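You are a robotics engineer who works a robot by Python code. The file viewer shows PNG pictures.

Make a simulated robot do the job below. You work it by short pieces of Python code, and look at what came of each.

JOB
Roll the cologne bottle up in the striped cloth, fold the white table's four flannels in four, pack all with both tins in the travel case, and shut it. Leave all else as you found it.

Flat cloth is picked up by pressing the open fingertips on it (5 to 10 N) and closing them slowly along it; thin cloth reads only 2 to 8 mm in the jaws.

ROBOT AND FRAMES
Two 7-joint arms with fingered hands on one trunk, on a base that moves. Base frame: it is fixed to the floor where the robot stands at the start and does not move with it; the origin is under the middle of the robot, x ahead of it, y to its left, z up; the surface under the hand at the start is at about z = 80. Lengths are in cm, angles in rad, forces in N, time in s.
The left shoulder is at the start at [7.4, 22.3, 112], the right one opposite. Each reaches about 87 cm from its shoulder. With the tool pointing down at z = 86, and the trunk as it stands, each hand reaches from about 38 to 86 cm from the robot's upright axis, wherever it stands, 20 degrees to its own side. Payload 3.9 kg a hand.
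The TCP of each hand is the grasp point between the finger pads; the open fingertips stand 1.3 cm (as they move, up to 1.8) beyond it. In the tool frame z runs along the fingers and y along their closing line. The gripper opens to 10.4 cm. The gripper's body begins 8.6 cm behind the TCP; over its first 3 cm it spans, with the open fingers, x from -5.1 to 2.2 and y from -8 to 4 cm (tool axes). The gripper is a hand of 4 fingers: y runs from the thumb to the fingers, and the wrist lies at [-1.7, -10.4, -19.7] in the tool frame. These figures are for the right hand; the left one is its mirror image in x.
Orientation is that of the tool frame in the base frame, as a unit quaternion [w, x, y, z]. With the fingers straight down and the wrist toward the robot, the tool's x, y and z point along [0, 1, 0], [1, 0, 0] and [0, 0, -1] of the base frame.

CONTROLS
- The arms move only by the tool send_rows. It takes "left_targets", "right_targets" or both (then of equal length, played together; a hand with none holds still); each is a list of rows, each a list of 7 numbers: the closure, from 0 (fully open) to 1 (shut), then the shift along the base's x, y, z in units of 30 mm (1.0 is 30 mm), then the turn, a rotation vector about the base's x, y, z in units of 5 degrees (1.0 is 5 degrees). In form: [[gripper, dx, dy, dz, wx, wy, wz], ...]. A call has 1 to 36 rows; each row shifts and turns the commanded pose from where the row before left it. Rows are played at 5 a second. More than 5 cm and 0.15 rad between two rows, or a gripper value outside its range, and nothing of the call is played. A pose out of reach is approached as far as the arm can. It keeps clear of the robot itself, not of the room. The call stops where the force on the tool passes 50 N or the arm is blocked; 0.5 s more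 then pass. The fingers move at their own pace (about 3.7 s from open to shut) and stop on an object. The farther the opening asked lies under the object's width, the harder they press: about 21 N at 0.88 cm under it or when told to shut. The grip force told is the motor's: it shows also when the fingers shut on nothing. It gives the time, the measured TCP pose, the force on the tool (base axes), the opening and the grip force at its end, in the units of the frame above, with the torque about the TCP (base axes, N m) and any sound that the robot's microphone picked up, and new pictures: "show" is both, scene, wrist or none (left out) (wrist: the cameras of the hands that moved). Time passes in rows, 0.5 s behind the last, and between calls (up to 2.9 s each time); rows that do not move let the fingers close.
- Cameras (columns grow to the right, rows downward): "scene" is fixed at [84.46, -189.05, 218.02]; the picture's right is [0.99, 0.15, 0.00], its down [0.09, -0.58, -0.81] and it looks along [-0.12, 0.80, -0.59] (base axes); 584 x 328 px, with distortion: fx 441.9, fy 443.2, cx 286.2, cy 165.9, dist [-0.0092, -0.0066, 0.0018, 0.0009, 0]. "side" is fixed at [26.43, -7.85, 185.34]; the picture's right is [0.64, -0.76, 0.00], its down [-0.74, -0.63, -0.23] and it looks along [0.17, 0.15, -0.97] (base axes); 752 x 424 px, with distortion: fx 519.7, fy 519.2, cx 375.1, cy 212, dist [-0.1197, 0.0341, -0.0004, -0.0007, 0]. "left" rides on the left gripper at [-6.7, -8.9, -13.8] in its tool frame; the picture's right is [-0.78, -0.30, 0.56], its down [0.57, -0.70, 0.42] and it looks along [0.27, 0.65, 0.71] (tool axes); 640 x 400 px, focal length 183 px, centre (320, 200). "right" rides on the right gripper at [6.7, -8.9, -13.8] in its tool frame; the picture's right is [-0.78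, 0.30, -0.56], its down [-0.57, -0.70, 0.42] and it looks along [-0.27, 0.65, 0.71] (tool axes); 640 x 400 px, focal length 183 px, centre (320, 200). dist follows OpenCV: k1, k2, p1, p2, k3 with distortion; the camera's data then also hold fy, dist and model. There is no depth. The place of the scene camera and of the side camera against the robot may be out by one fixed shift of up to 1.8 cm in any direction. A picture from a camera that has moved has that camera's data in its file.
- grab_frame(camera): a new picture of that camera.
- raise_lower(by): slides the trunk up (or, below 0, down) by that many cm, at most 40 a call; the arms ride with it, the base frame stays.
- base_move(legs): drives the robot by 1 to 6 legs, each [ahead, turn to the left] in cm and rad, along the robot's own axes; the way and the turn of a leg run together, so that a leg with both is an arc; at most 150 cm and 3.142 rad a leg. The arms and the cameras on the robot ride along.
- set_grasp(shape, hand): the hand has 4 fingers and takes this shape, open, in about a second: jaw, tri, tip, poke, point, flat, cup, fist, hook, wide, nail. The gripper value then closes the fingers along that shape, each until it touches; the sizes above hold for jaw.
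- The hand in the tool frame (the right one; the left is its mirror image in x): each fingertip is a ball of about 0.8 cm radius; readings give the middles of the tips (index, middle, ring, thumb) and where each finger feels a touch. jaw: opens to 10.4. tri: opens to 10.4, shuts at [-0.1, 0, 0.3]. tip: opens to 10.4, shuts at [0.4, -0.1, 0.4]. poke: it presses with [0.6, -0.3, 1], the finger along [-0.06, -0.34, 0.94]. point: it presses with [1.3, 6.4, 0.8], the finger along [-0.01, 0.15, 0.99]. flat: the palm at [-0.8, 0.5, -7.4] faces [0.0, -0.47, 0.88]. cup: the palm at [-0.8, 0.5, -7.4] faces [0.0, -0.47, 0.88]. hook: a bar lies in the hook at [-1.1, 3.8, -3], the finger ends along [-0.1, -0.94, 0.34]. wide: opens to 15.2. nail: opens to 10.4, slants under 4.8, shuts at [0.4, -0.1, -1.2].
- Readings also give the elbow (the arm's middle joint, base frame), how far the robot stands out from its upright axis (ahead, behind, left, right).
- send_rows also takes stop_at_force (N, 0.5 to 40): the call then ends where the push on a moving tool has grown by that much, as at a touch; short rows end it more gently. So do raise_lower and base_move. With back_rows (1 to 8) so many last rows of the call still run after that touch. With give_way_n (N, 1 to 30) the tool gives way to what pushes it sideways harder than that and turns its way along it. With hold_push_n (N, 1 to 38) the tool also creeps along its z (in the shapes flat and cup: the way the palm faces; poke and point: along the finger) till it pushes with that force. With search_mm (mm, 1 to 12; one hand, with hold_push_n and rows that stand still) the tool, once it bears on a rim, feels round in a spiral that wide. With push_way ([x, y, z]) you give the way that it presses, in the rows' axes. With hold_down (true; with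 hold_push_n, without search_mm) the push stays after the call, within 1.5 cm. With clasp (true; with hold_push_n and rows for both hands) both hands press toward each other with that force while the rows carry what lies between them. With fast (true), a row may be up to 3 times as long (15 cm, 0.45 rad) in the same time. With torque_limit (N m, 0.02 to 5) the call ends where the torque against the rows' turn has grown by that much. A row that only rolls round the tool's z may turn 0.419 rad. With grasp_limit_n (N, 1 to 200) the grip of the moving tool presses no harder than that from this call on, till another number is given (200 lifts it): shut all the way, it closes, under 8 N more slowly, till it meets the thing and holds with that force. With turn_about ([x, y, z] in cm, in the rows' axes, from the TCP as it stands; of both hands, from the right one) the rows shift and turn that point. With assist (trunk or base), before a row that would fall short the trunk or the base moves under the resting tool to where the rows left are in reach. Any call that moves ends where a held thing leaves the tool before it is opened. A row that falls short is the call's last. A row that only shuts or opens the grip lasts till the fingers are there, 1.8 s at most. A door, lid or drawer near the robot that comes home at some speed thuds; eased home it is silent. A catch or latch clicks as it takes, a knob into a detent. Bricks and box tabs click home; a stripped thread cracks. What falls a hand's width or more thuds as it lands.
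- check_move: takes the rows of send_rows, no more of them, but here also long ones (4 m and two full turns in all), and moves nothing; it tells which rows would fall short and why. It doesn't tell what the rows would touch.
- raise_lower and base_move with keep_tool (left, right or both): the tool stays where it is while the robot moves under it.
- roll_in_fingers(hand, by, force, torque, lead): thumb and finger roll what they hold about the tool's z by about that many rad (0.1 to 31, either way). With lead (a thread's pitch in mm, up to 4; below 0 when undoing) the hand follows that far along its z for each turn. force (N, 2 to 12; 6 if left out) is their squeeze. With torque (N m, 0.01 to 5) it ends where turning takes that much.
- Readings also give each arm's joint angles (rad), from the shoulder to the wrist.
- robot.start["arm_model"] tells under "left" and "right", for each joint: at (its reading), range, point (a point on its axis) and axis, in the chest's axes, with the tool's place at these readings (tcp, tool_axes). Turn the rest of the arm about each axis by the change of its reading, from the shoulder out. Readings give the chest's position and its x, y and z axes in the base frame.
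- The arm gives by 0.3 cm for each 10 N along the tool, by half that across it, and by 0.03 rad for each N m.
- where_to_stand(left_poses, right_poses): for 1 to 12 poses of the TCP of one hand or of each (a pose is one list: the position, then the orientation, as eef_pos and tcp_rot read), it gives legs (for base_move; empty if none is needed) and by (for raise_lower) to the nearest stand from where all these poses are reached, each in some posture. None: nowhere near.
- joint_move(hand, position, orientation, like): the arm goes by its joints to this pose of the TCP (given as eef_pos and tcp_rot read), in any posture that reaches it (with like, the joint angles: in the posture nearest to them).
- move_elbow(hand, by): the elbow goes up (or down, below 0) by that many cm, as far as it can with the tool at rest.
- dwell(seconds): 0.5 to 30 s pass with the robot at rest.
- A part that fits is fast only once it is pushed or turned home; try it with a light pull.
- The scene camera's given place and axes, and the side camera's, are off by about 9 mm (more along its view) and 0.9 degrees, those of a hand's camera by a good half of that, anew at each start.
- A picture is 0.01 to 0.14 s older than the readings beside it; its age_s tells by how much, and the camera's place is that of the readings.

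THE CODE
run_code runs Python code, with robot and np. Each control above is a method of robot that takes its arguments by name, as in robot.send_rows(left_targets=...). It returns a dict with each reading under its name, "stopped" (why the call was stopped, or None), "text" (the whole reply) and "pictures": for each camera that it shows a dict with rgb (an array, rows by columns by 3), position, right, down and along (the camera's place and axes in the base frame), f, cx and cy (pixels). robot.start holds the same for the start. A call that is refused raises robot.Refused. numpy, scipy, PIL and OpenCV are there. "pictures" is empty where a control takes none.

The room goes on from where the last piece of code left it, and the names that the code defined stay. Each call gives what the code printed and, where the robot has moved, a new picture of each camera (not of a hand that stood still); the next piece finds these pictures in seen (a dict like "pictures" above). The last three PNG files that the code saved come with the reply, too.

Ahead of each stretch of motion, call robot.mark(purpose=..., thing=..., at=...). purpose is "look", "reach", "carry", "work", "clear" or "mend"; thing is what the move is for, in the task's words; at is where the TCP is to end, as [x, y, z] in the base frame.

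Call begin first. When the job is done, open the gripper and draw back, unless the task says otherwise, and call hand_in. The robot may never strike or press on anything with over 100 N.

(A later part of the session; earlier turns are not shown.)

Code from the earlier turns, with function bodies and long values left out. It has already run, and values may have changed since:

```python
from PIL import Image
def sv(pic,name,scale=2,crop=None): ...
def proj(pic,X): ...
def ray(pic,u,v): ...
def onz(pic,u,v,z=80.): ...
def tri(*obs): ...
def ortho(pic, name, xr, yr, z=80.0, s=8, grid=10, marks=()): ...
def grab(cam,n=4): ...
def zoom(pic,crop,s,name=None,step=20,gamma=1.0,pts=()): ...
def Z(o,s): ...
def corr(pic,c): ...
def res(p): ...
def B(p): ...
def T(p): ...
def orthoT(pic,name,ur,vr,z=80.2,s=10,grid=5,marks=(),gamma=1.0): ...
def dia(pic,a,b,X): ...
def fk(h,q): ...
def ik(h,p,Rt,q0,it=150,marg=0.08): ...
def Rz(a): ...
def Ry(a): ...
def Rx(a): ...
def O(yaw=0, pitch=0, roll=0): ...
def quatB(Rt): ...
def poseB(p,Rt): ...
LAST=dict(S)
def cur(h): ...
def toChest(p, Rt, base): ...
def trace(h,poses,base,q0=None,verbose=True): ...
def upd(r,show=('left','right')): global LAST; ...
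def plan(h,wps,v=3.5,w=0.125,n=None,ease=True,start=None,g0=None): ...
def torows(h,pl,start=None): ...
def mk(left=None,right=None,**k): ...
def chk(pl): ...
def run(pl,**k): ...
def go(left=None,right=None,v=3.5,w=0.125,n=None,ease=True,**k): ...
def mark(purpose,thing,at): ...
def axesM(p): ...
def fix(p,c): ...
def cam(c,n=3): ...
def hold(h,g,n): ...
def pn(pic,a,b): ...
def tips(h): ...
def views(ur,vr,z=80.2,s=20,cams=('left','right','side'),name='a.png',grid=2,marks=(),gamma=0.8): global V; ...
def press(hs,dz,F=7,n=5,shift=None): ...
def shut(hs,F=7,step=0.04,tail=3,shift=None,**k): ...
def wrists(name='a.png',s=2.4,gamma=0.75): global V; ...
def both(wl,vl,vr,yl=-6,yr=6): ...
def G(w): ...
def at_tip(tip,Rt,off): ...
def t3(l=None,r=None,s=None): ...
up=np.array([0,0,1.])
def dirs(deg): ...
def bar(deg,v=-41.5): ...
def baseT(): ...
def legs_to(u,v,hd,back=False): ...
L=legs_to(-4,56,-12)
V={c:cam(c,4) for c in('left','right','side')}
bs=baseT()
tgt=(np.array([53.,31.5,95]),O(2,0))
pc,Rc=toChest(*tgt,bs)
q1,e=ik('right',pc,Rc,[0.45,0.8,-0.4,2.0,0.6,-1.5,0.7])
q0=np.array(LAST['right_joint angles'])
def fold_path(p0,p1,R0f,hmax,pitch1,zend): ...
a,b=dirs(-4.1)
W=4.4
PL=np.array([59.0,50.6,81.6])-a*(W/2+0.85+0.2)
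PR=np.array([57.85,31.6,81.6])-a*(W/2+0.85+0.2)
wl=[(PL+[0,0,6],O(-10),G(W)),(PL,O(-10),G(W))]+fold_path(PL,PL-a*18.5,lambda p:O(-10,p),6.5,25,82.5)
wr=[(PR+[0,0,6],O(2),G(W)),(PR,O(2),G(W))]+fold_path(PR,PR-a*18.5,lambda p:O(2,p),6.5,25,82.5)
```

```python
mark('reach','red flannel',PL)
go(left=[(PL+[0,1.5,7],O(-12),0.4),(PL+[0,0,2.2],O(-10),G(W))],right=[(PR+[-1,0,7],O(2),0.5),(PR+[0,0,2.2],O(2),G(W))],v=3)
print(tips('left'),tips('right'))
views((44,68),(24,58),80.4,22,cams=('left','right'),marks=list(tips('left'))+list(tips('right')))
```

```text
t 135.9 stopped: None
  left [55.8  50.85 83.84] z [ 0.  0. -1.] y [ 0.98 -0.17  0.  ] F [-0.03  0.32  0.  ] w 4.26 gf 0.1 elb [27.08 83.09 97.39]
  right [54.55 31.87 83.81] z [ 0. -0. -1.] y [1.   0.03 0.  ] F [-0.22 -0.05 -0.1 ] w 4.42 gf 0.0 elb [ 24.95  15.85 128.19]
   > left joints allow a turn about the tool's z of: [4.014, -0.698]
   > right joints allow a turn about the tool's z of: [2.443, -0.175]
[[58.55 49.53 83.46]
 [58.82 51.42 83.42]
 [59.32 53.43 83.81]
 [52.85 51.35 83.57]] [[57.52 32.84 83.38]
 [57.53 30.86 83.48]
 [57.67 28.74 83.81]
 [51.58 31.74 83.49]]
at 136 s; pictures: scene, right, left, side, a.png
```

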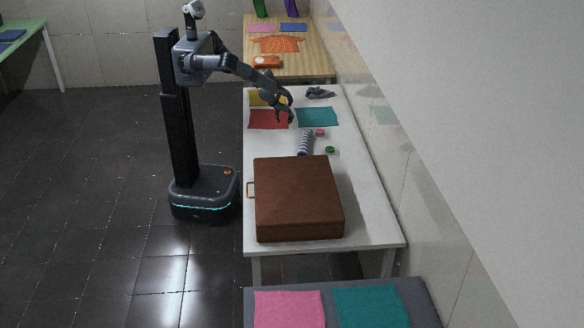

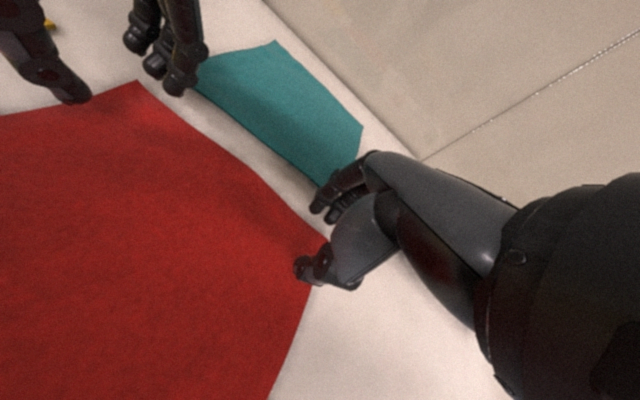

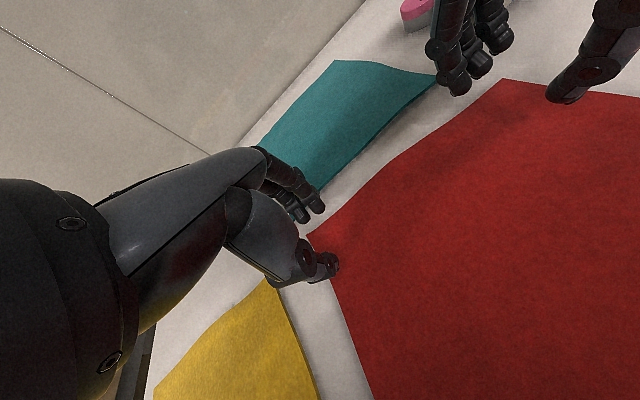

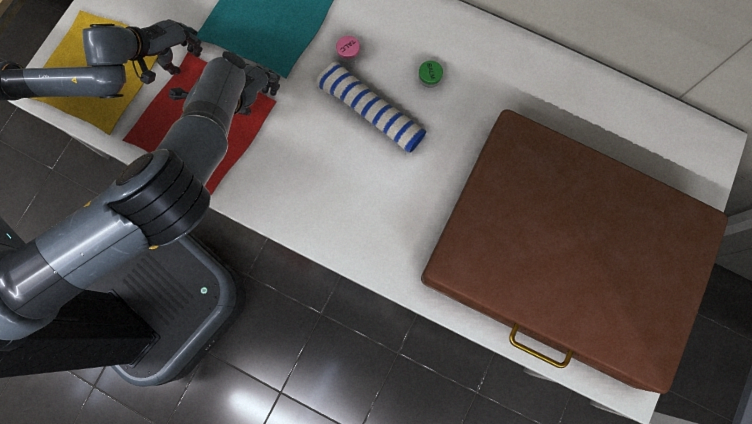

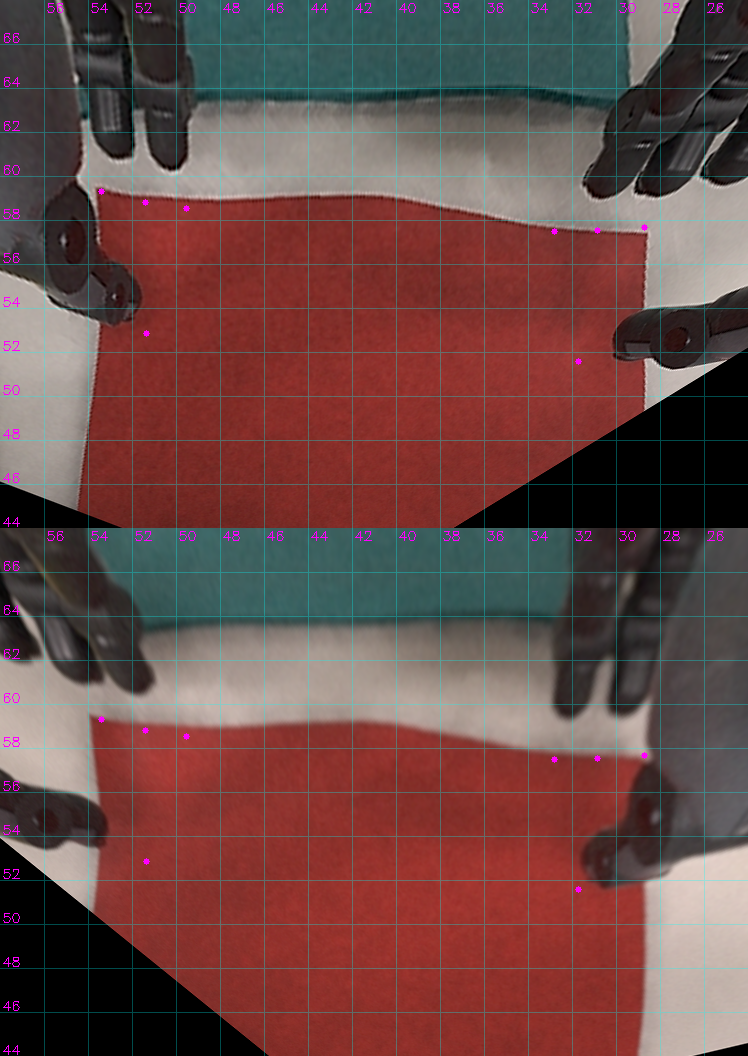

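```python
press(('left','right'),2.1,shift={'left':(0,0,0),'right':(-0.15,0,0)})
mark('work','red flannel',PL-a*18.5)
shut(('left','right'),step=0.045)
print(LAST['left_fingertips'],LAST['right_fingertips'])
wrists()
```

```text
t 137.9 stopped: None
  left [55.7 50.8 81.4] z [ 0. -0. -1.] y [ 0.98 -0.17  0.  ] F [0.69 0.76 7.1 ] w 4.38 gf 0.0 elb [26.32 82.96 96.9 ]
  right [54.44 31.92 81.45] z [ 0.01 -0.   -1.  ] y [1.   0.03 0.01] F [ 0.03 -0.32  7.5 ] w 4.13 gf 0.1 elb [ 25.54  16.13 126.29]
   > left_mean force: [0.59, 0.88, 8.21]
   > right_mean force: [-0.11, -0.4, 9.23]
   > left joints allow a turn about the tool's z of: [3.84, -0.698]
   > right joints allow a turn about the tool's z of: [2.269, -1.745]
t 141.9 stopped: None
  left [55.81 50.72 81.29] z [ 0.01 -0.01 -1.  ] y [ 0.98 -0.18  0.01] F [ 0.98 -1.06  8.  ] w 0.93 gf 21.5 elb [26.32 82.96 96.9 ]
  right [54.42 32.02 81.31] z [ 0.01  0.   -1.  ] y [1.   0.03 0.01] F [0.13 1.41 7.1 ] w 1.15 gf 20.6 elb [ 25.54  16.14 126.2 ]
   > left_mean force: [1.1, -1.01, 6.71]
   > right_mean force: [0.21, 1.41, 6.65]
   > left joints allow a turn about the tool's z of: [3.84, -0.698]
   > right joints allow a turn about the tool's z of: [2.269, -1.745]
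[[-0.74, 1.23, 0.28], [1.11, 1.14, 0.26], [3.06, 0.72, 0.1], [-0.11, -0.44, 0.04]] [[0.8, 1.29, 0.28], [-1.13, 1.46, 0.34], [-3.05, 0.98, 0.05], [0.13, -0.55, -0.03]]
at 142 s; pictures: scene, right, left, side, a.png
```

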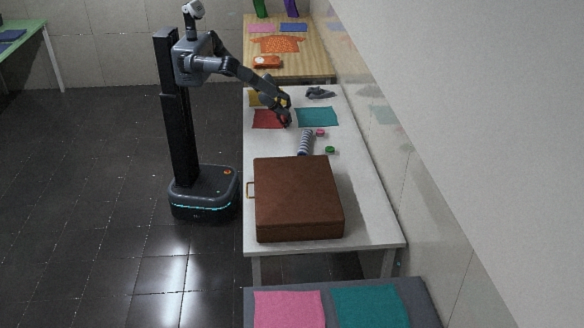

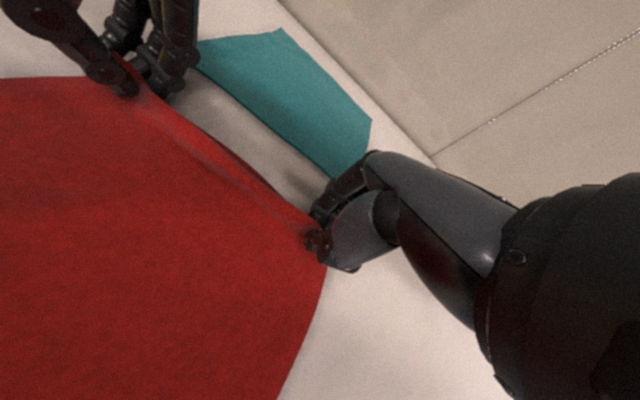

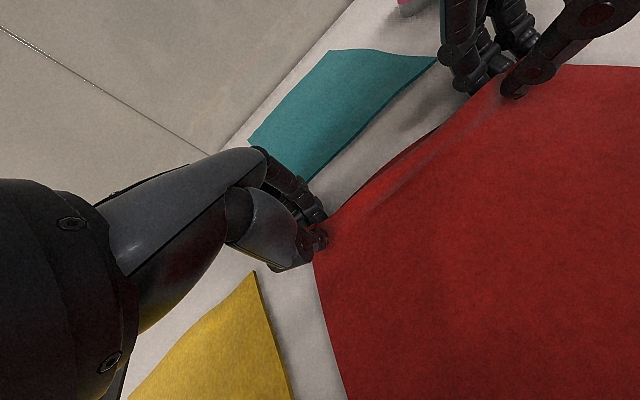

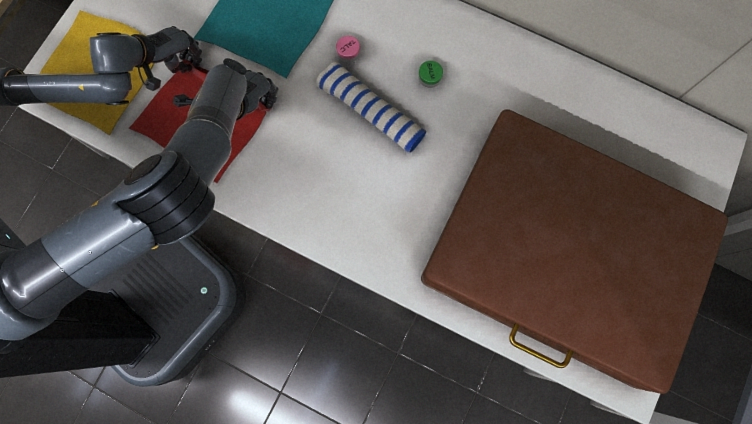

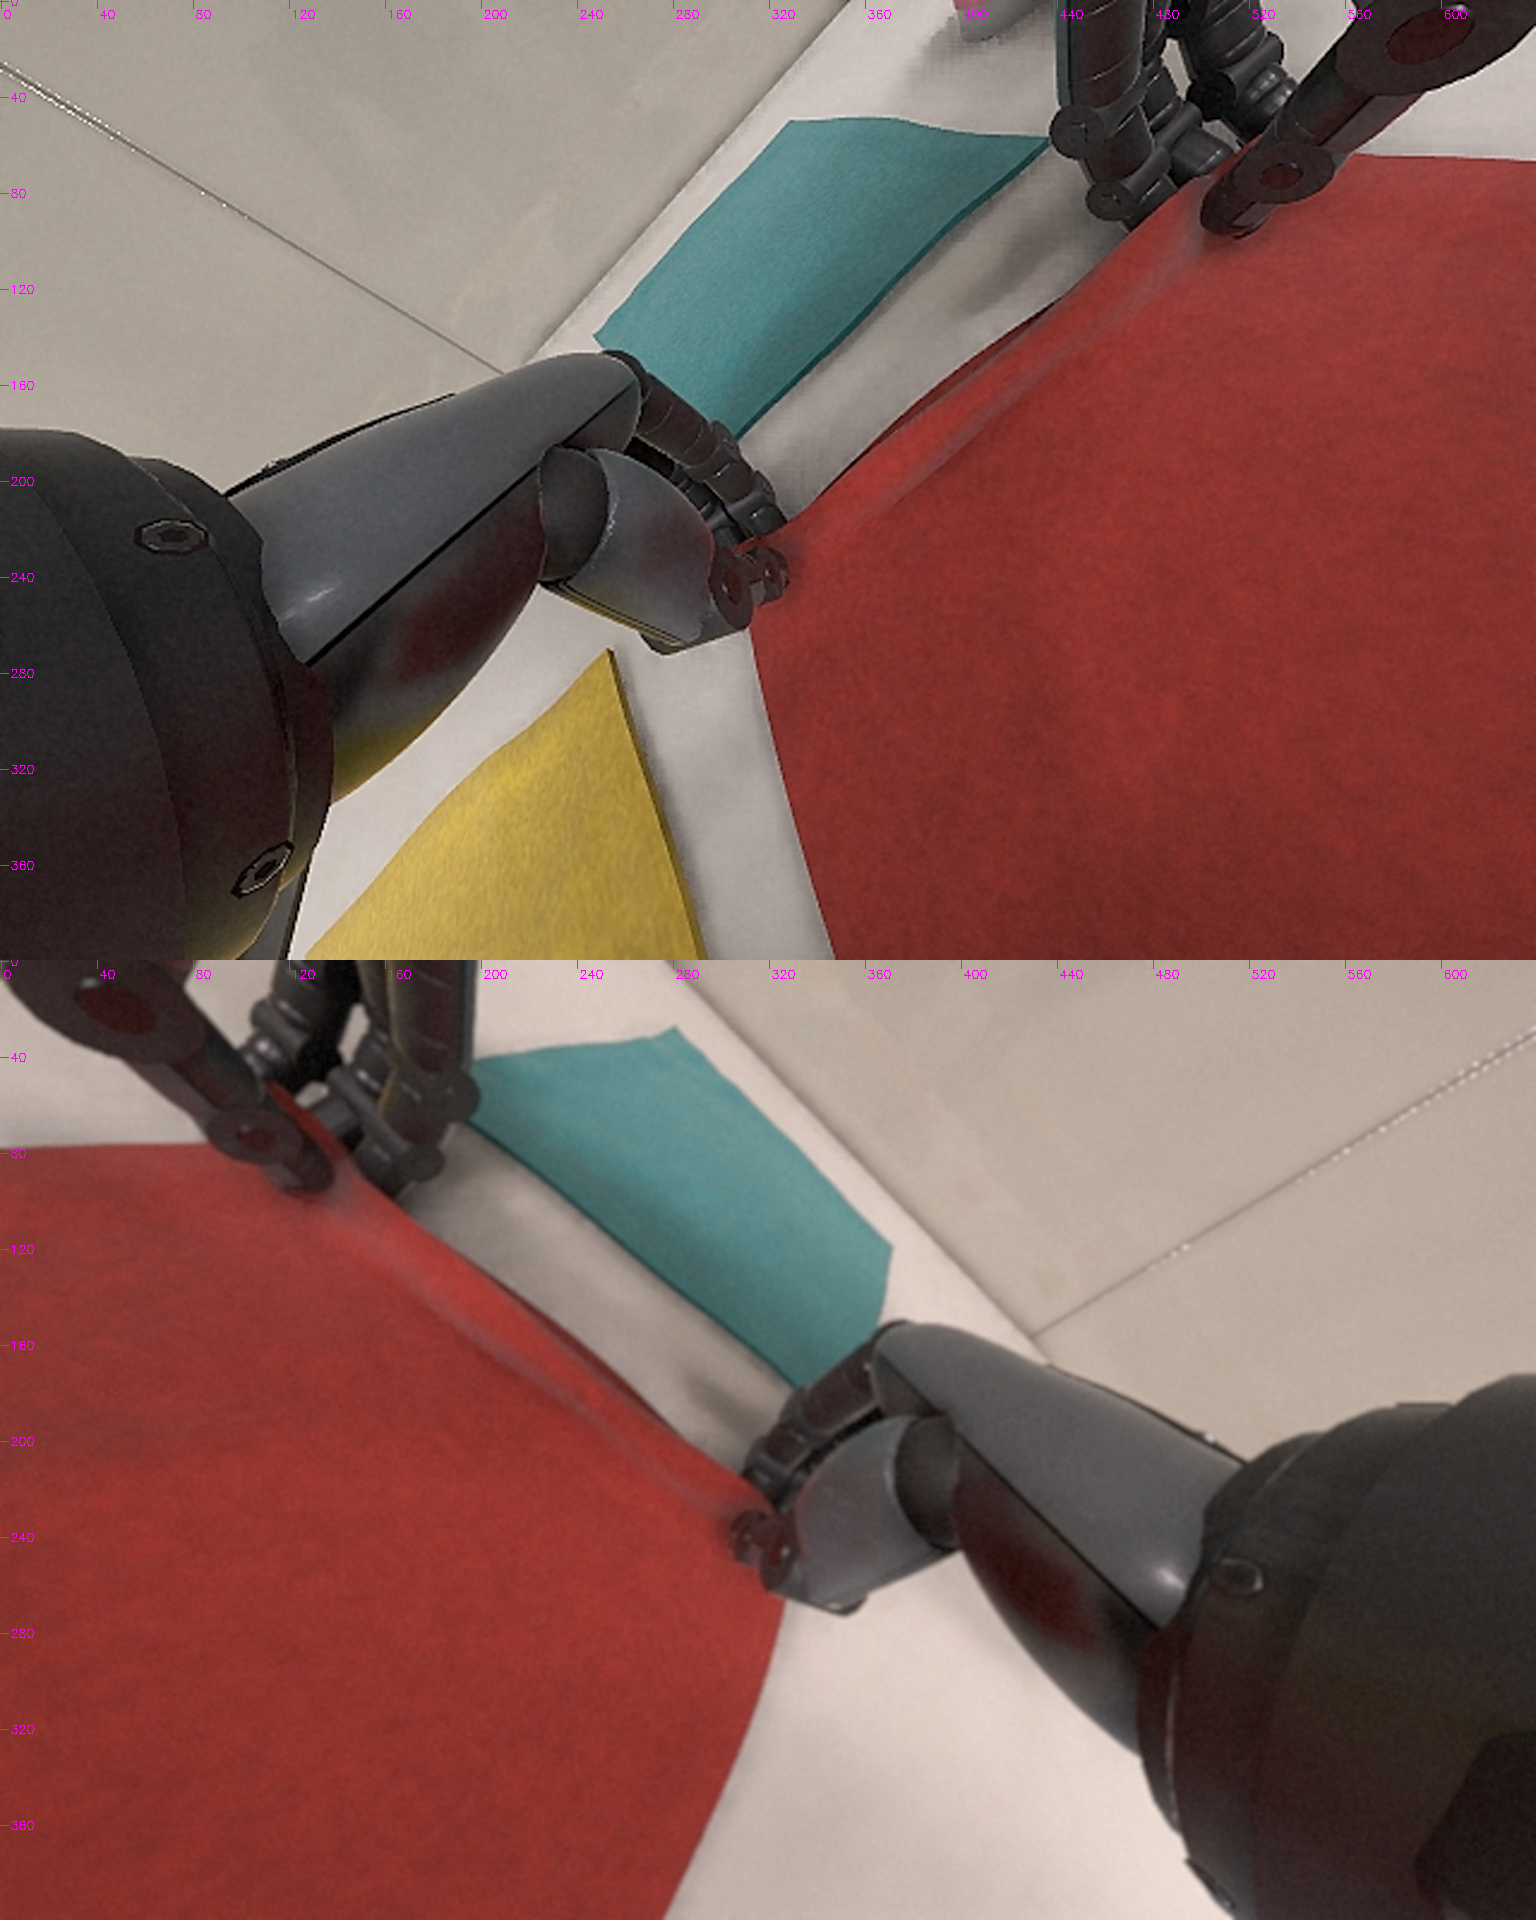

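```python
Sd=cam('side');orthoT(Sd,'b.png',(28,64),(24,60),80.4,20,2,(),0.8)
pL,_=cur('left');pR,_=cur('right')
wl=fold_path(pL,pL-a*15.4,lambda p:O(-10,p),5.6,25,83.0);wr=fold_path(pR,pR-a*15.4,lambda p:O(2,p),5.6,25,83.0)
pl=mk(left=wl,right=wr,v=1.4,w=0.08);r=chk(pl)
if 'every row' in r['text']:
    run(pl);wrists()
    Sd=cam('side');orthoT(Sd,'c.png',(28,64),(24,60),80.4,20,2,(),0.8)
```

```text
18 rows: every row is in reach
left fingertips at the last pose, as now bent (base frame): [[28.5, 59.2, 82.7], [28.3, 61.0, 82.7], [27.7, 62.9, 82.8], [26.8, 59.7, 82.3]]
right fingertips at the last pose, as now bent (base frame): [[31.4, 42.2, 82.8], [32.0, 40.4, 82.8], [32.0, 38.4, 83.0], [29.9, 41.2, 82.3]]
t 146.6 stopped: None
  left [40.37 51.89 82.44] z [ 0.41 -0.06 -0.91] y [ 0.9  -0.15  0.41] F [-0.05 -0.19  0.1 ] w 0.54 gf 21.0 elb [15.65 89.92 95.59]
  right [39.1  32.74 82.49] z [ 0.41  0.02 -0.91] y [0.91 0.04 0.41] F [-0.13  0.75  0.1 ] w 0.61 gf 20.7 elb [-11.87  21.34  95.59]
   > left joints allow a turn about the tool's z of: [2.269, -1.047]
   > right joints allow a turn about the tool's z of: [0.0, -0.698]
at 147 s; pictures: scene, right, left, side, b.png, a.png, c.png
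```

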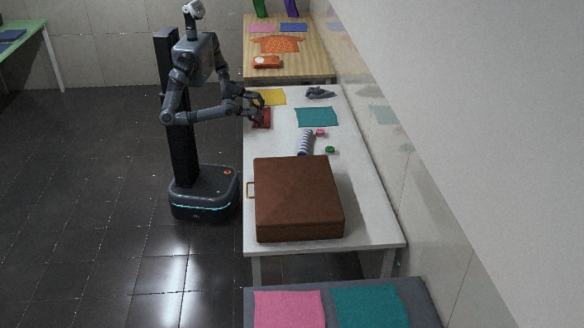

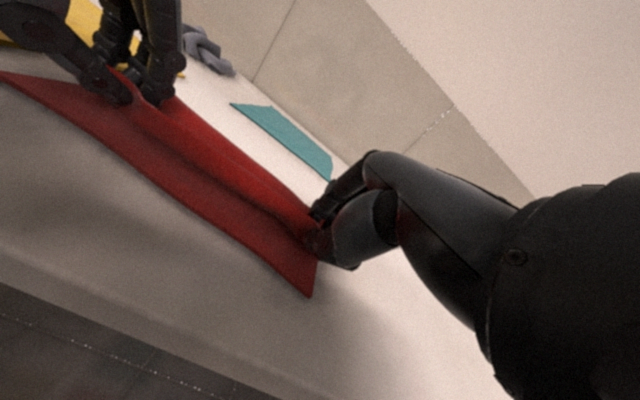

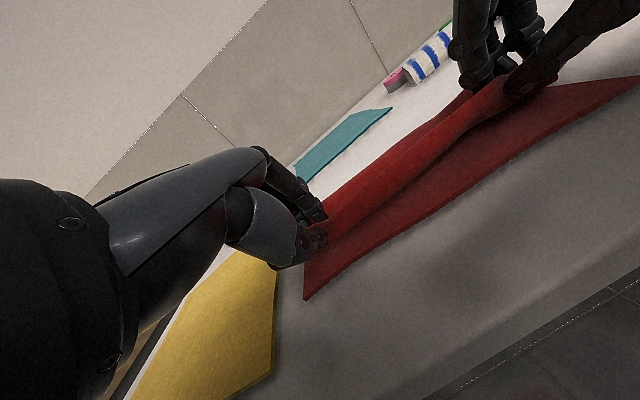

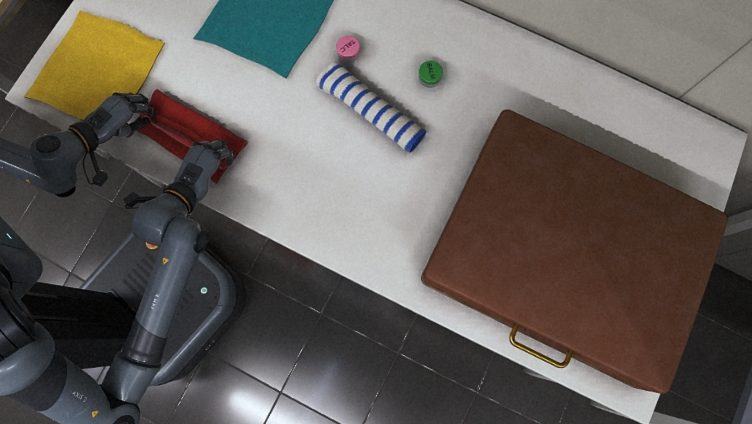

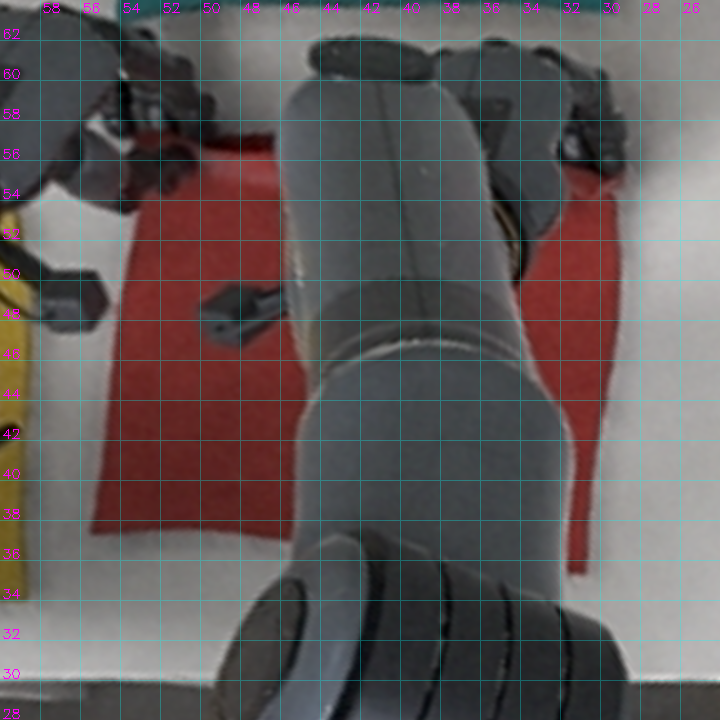

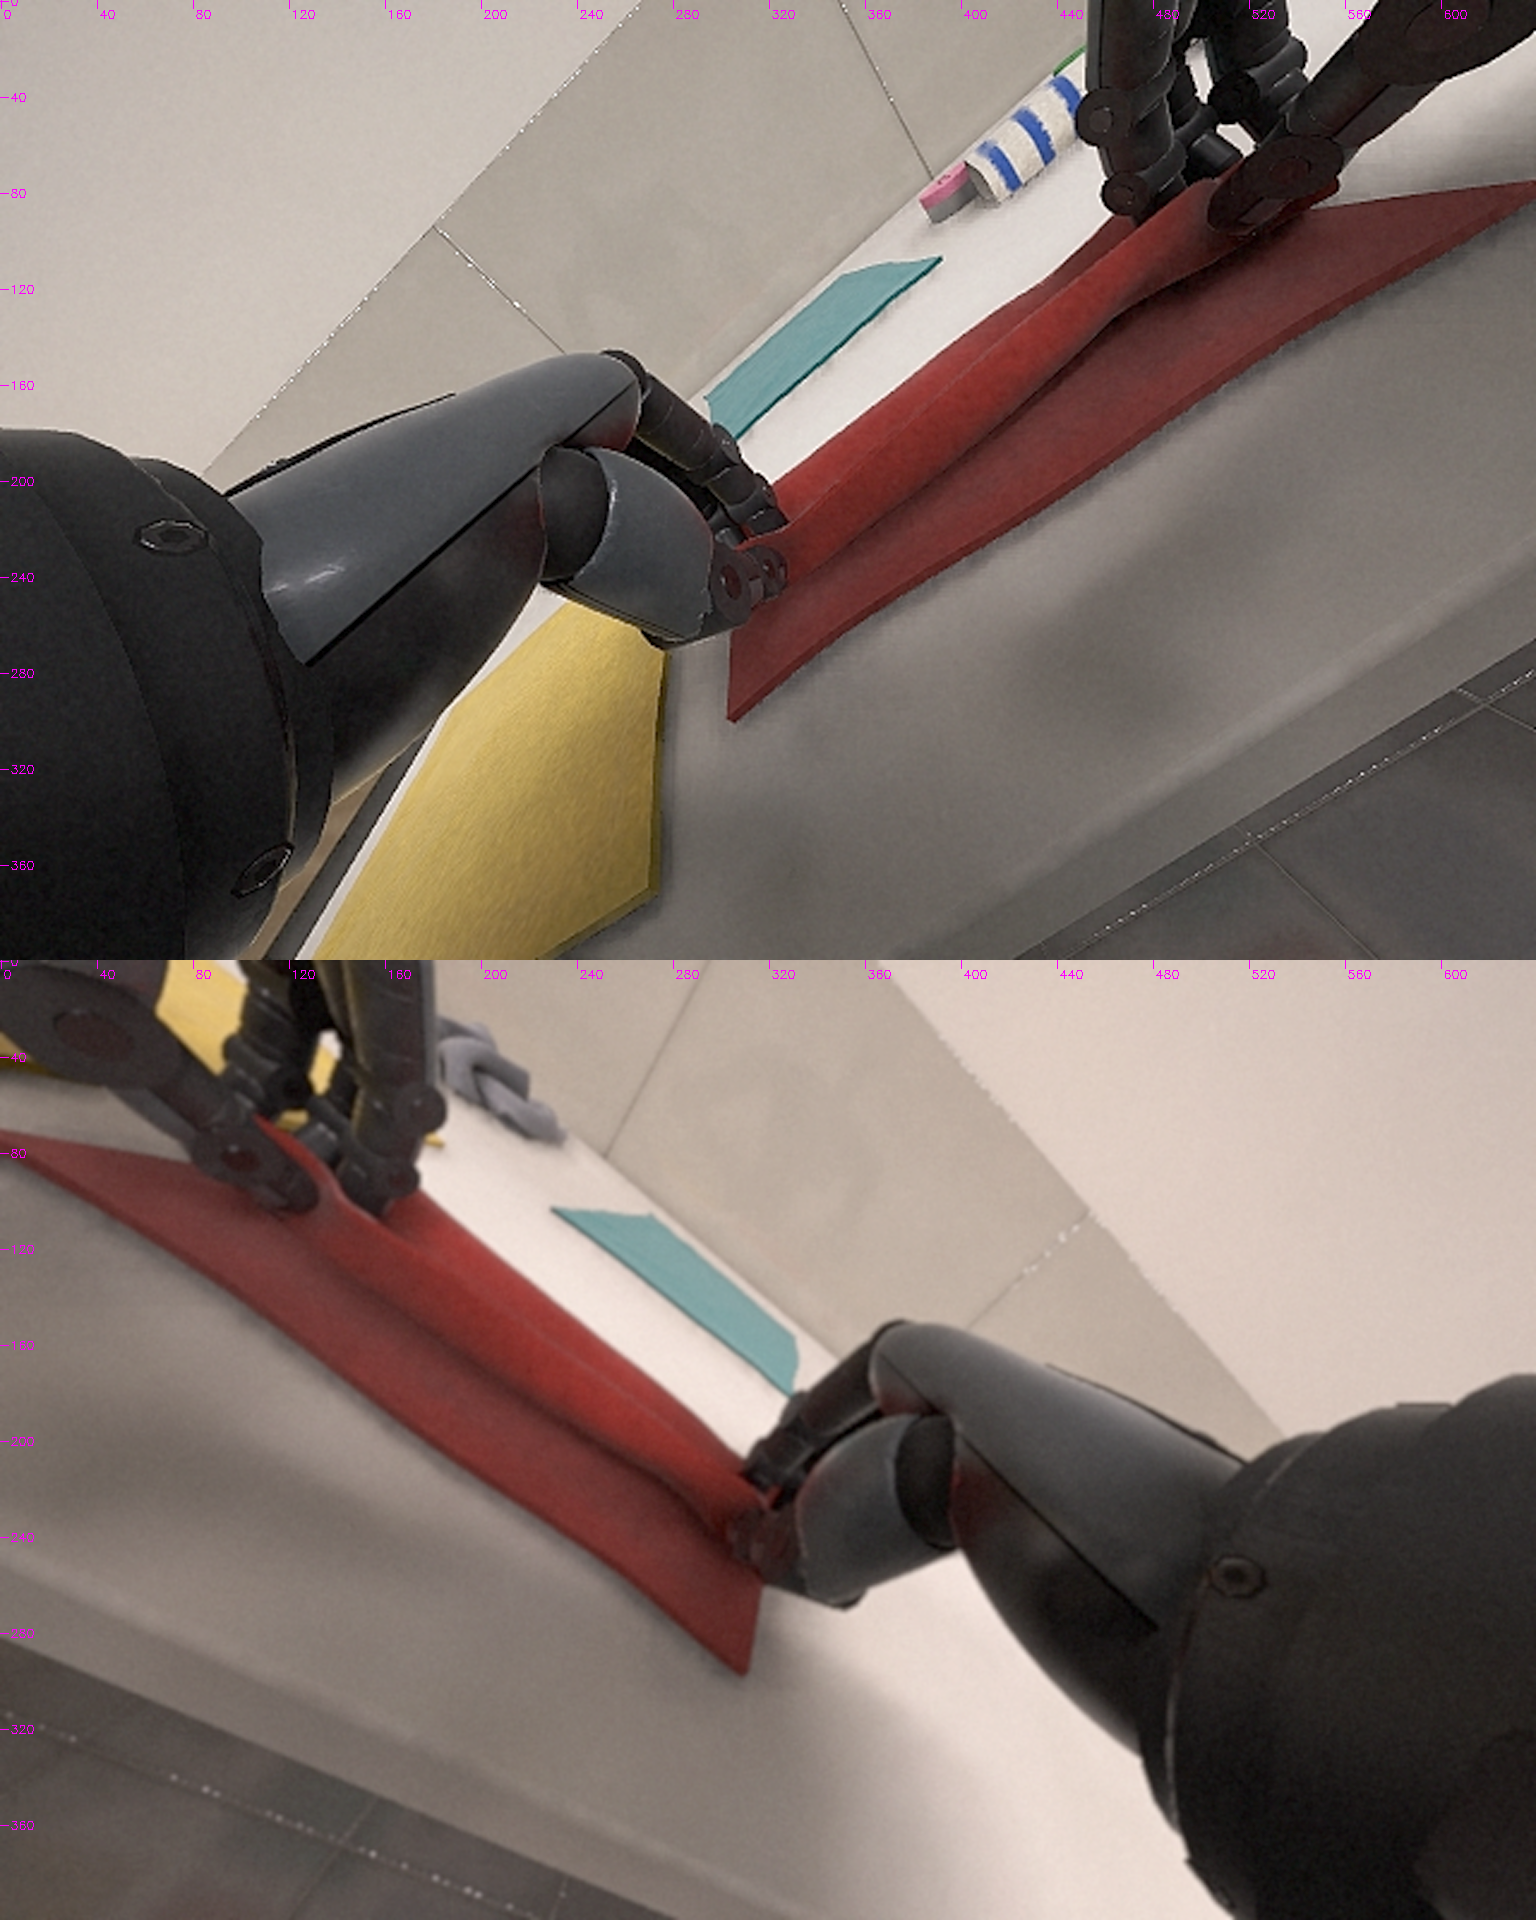

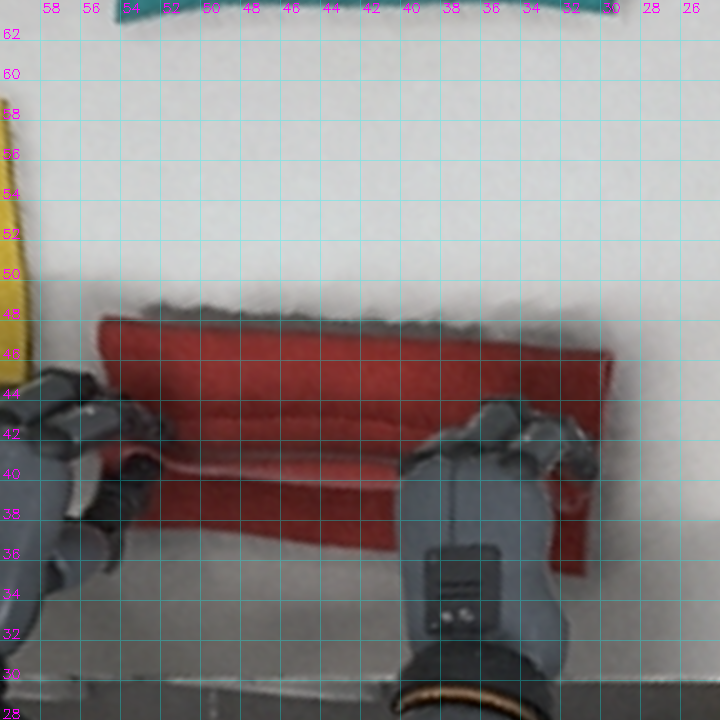

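```python
mark('clear','red flannel',(38,52,89))
pL,_=cur('left');pR,_=cur('right')
def rel(p,yaw,a):
    return [(p+0.1*a+0.1*up,O(yaw,22),G(1.8)),(p+0.1*a+1.2*up,O(yaw,17),G(3.5)),(p-0.3*a+3.5*up,O(yaw,12),G(4.6)),(p-0.3*a+7*up,O(yaw,6),G(5))]
pl=mk(left=rel(pL,-10,a),right=rel(pR,2,a),v=1.5,w=0.08);r=chk(pl)
if 'every row' in r['text']:
    run(pl);wrists()
    views((30,54),(24,60),80.8,22,name='c.png')
```

```text
12 rows: every row is in reach
left fingertips at the last pose, as now bent (base frame): [[28.2, 59.1, 89.2], [28.0, 61.0, 89.2], [27.3, 62.9, 89.5], [26.5, 59.7, 89.3]]
right fingertips at the last pose, as now bent (base frame): [[31.3, 42.2, 89.2], [31.6, 40.3, 89.3], [31.5, 38.3, 89.6], [29.6, 41.2, 89.4]]
t 149.4 stopped: None
  left [40.04 51.91 89.45] z [ 0.1  -0.02 -0.99] y [ 0.98 -0.18  0.1 ] F [ 0.26  0.25 -0.5 ] w 4.77 gf 0.2 elb [18.97 86.47 94.61]
  right [38.78 32.96 89.58] z [ 0.11  0.   -0.99] y [0.99 0.03 0.11] F [-0.15  0.24 -0.2 ] w 4.83 gf 0.1 elb [-1.68 13.66 97.61]
   > left joints allow a turn about the tool's z of: [5.061, -0.698]
   > right joints allow a turn about the tool's z of: [0.175, -0.349]
at 149 s; pictures: scene, right, left, side, a.png, c.png
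```

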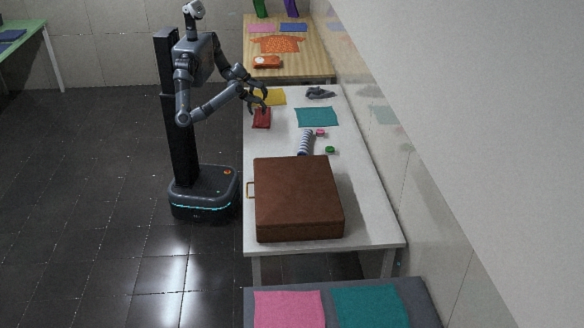

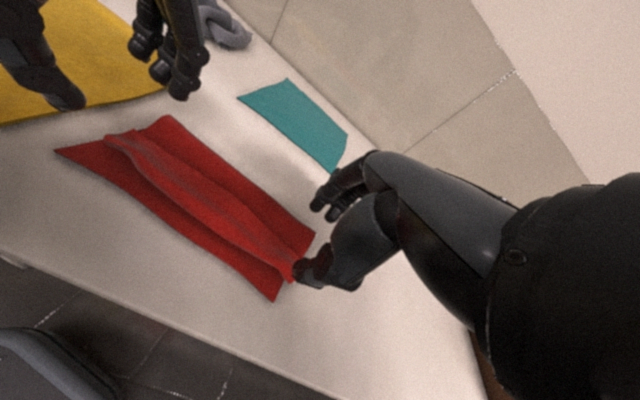

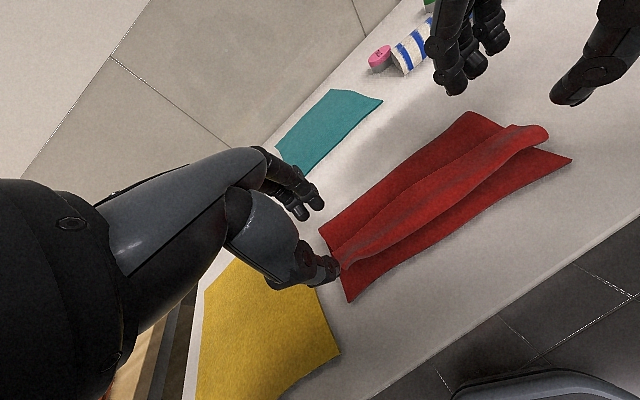

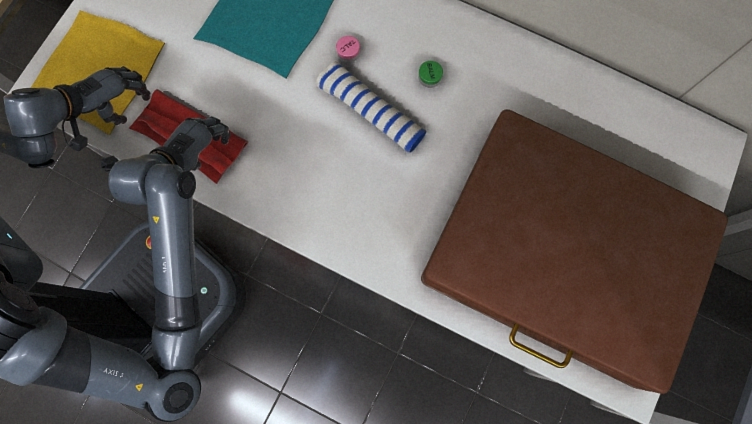

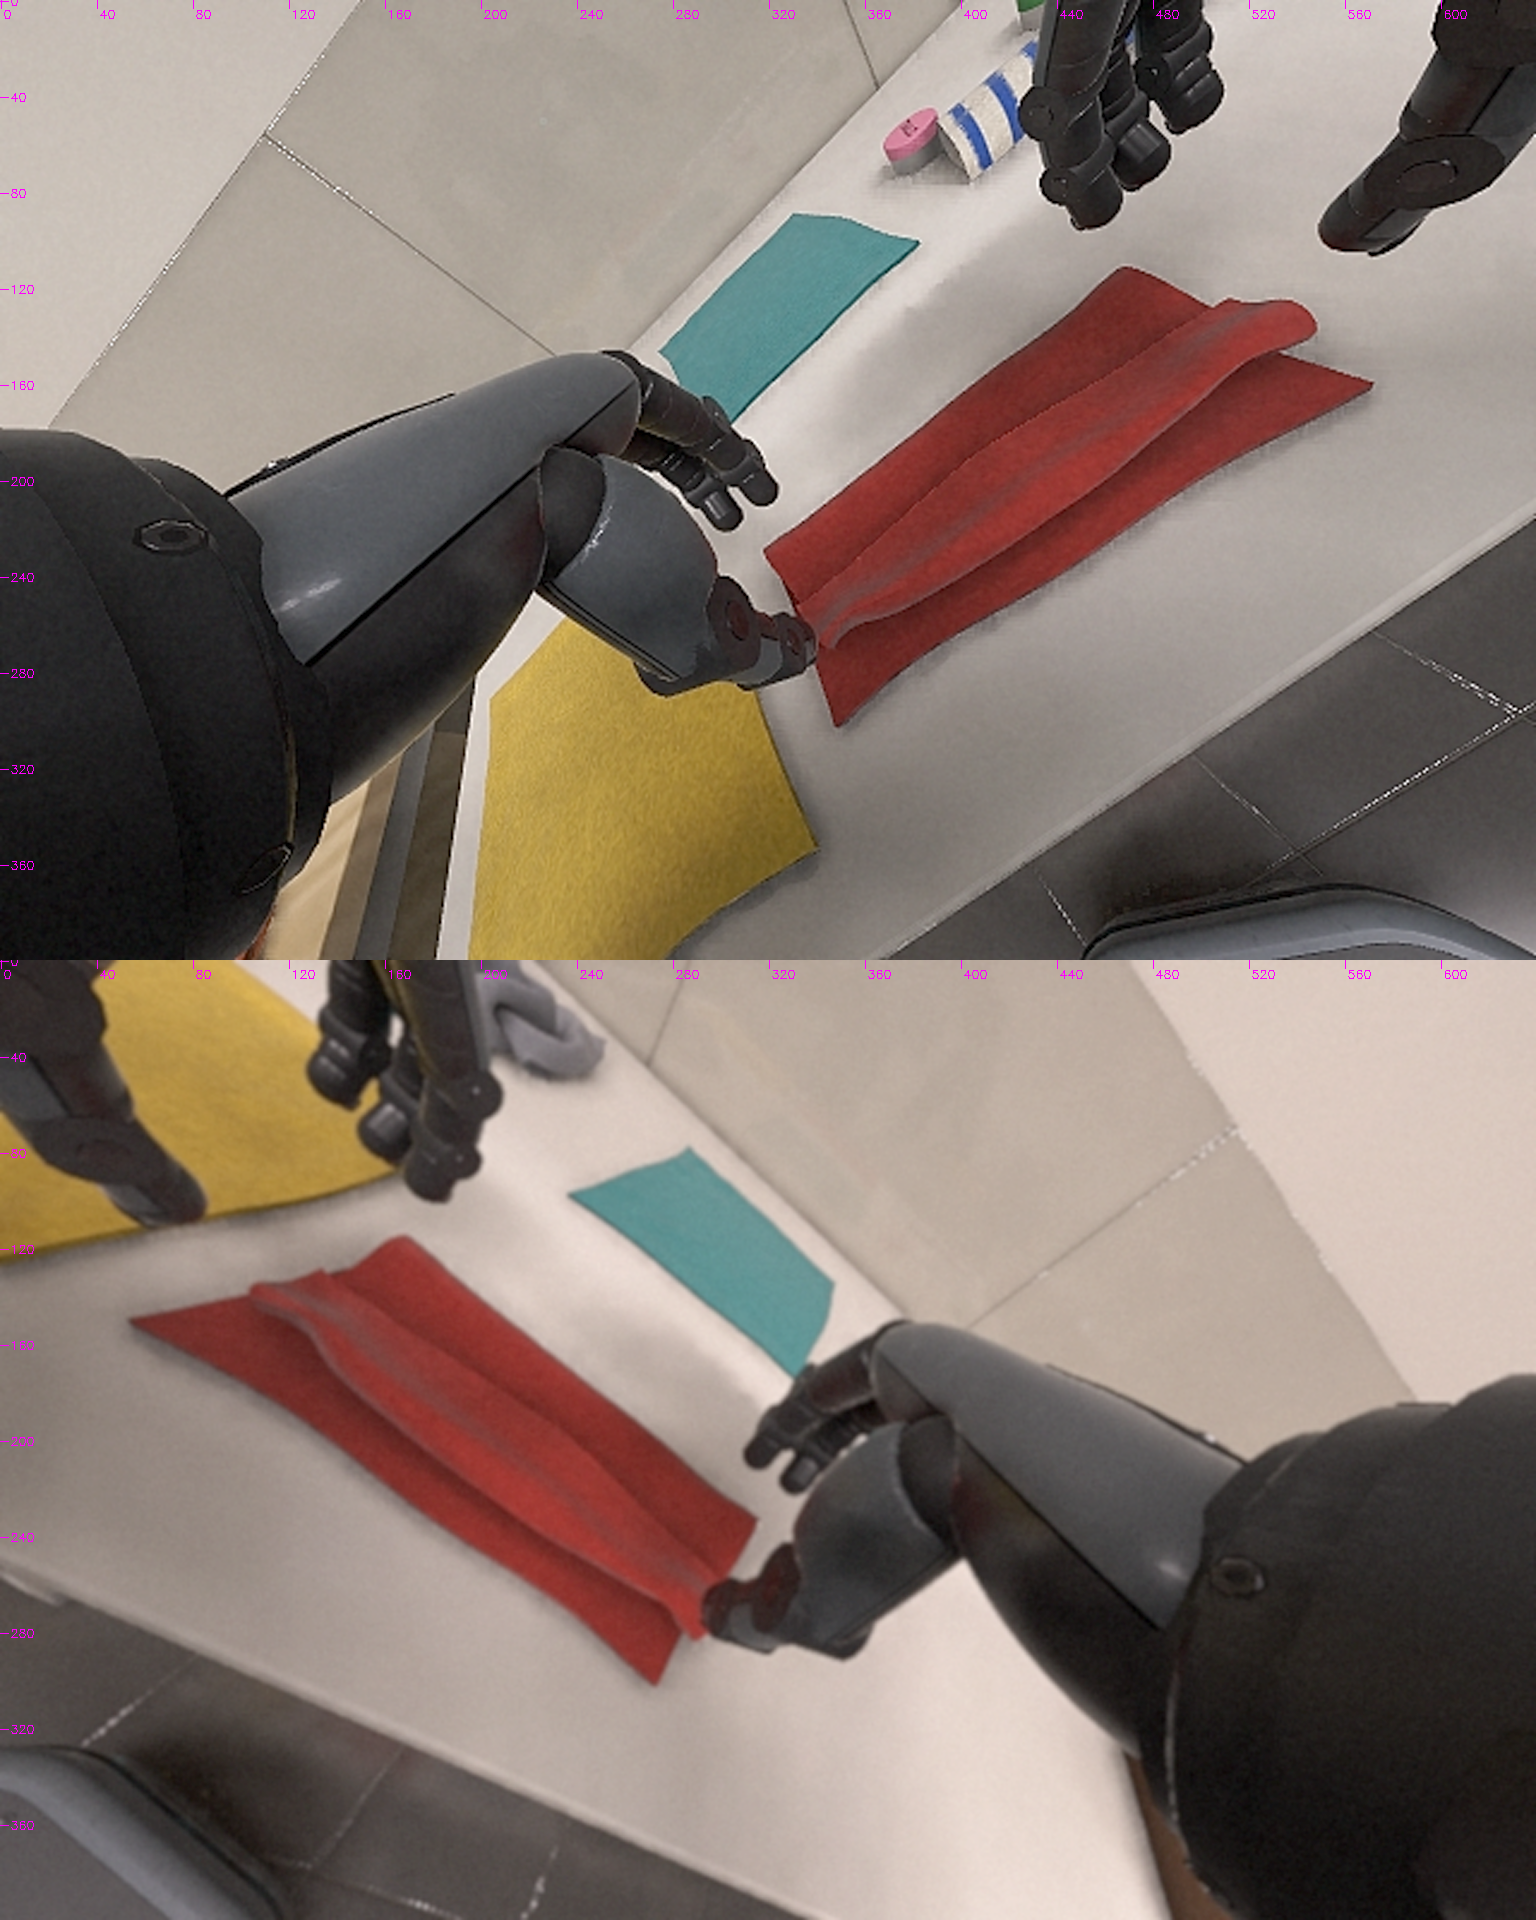

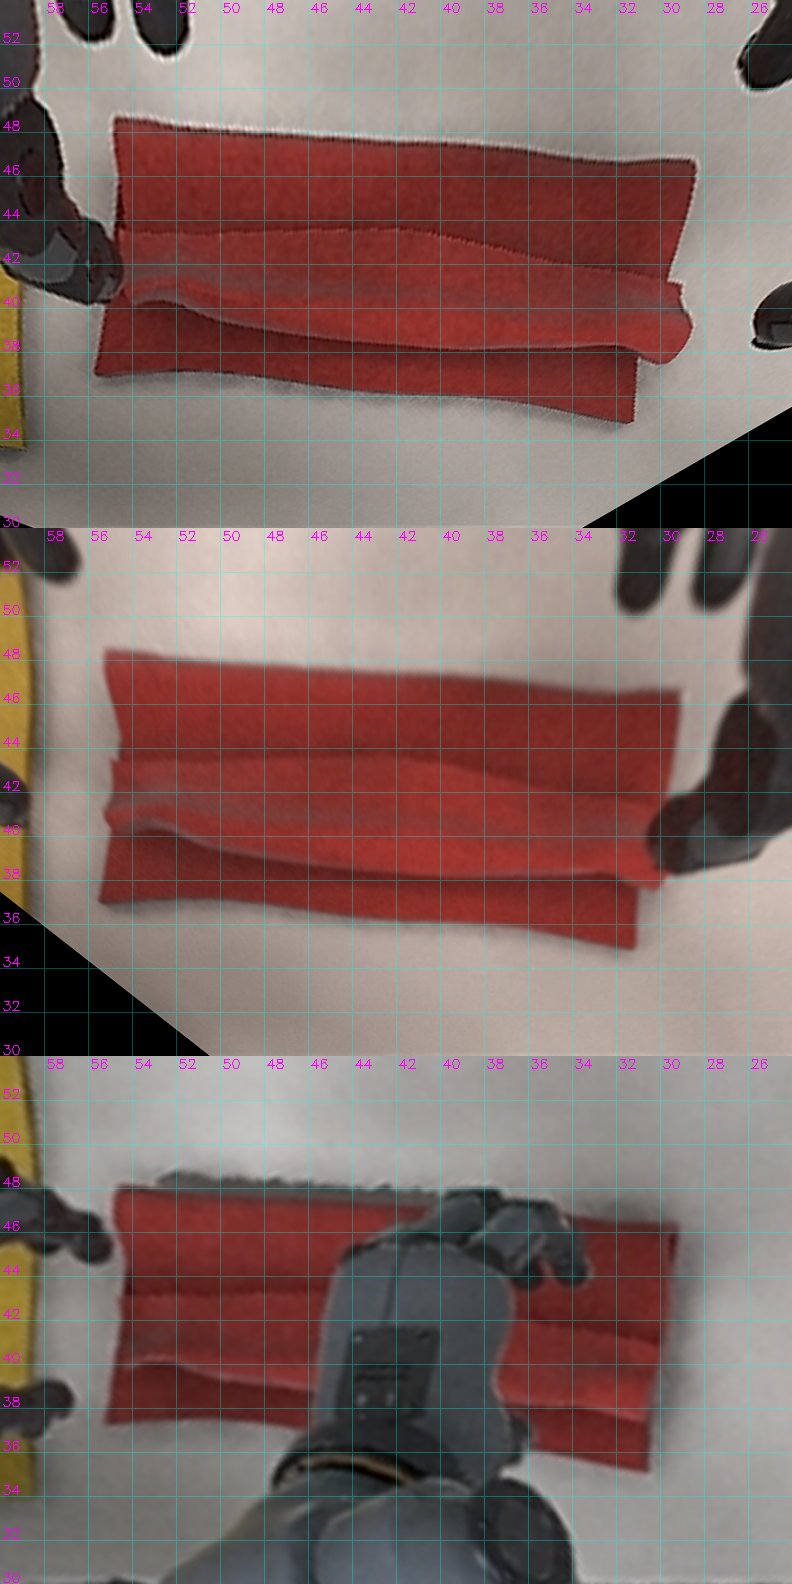

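```python
mark('mend','red flannel',(41.5,52,81.9))
QL=np.array([41.55,51.9,81.88]);QR=np.array([39.85,33.0,81.9])
go(left=[(QL+2*up,O(-10,4),G(4.5)),(QL,O(-10,4),G(4.5))],right=[(QR+2*up,O(2,4),G(4.7)),(QR,O(2,4),G(4.7))],v=1.8)
print(tips('left'),tips('right'))
wrists('b.png')
shut(('left','right'),F=0,step=0.05,shift={'left':(0,0,0.3),'right':(0,0,0.3)})
print(LAST['left_fingertips'],LAST['right_fingertips'])
wrists()
```

```text
t 151.1 stopped: None
  left [41.57 51.95 81.89] z [ 0.08 -0.01 -1.  ] y [ 0.98 -0.17  0.08] F [-0.2   0.46  0.8 ] w 4.51 gf 0.0 elb [17.69 87.28 94.72]
  right [39.8  32.98 81.86] z [ 0.07 -0.   -1.  ] y [1.   0.04 0.07] F [-0.1   0.44  0.2 ] w 4.77 gf 0.1 elb [  0.24  10.52 100.6 ]
   > left joints allow a turn about the tool's z of: [5.061, -0.698]
   > right joints allow a turn about the tool's z of: [0.175, -0.349]
[[44.37 50.44 81.73]
 [44.7  52.5  81.71]
 [45.13 54.67 82.08]
 [38.49 52.6  81.35]] [[42.9  34.1  81.69]
 [43.04 31.99 81.76]
 [43.03 29.97 82.11]
 [36.55 32.83 81.37]]
t 154.7 stopped: None
  left [41.62 51.92 82.22] z [ 0.07 -0.01 -1.  ] y [ 0.98 -0.17  0.07] F [ 0.19 -0.05  0.2 ] w 0.64 gf 21.1 elb [17.78 87.14 94.7 ]
  right [39.83 32.99 82.16] z [ 0.07 -0.   -1.  ] y [1.   0.04 0.07] F [0.19 0.78 0.6 ] w 0.7 gf 21.2 elb [  0.35  10.5  100.58]
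   > left_mean force: [0.17, -0.04, 0.37]
   > right_mean force: [-0.15, 0.65, 0.42]
   > left joints allow a turn about the tool's z of: [4.887, -0.698]
   > right joints allow a turn about the tool's z of: [0.175, -0.349]
[[-0.85, 1.26, 0.44], [1.11, 1.16, 0.41], [3.0, 0.49, -0.01], [-0.13, -0.59, 0.06]] [[0.77, 1.15, 0.34], [-1.13, 1.2, 0.41], [-2.94, 0.76, -0.02], [0.05, -0.66, 0.11]]
at 155 s; pictures: scene, right, left, side, b.png, a.png
```

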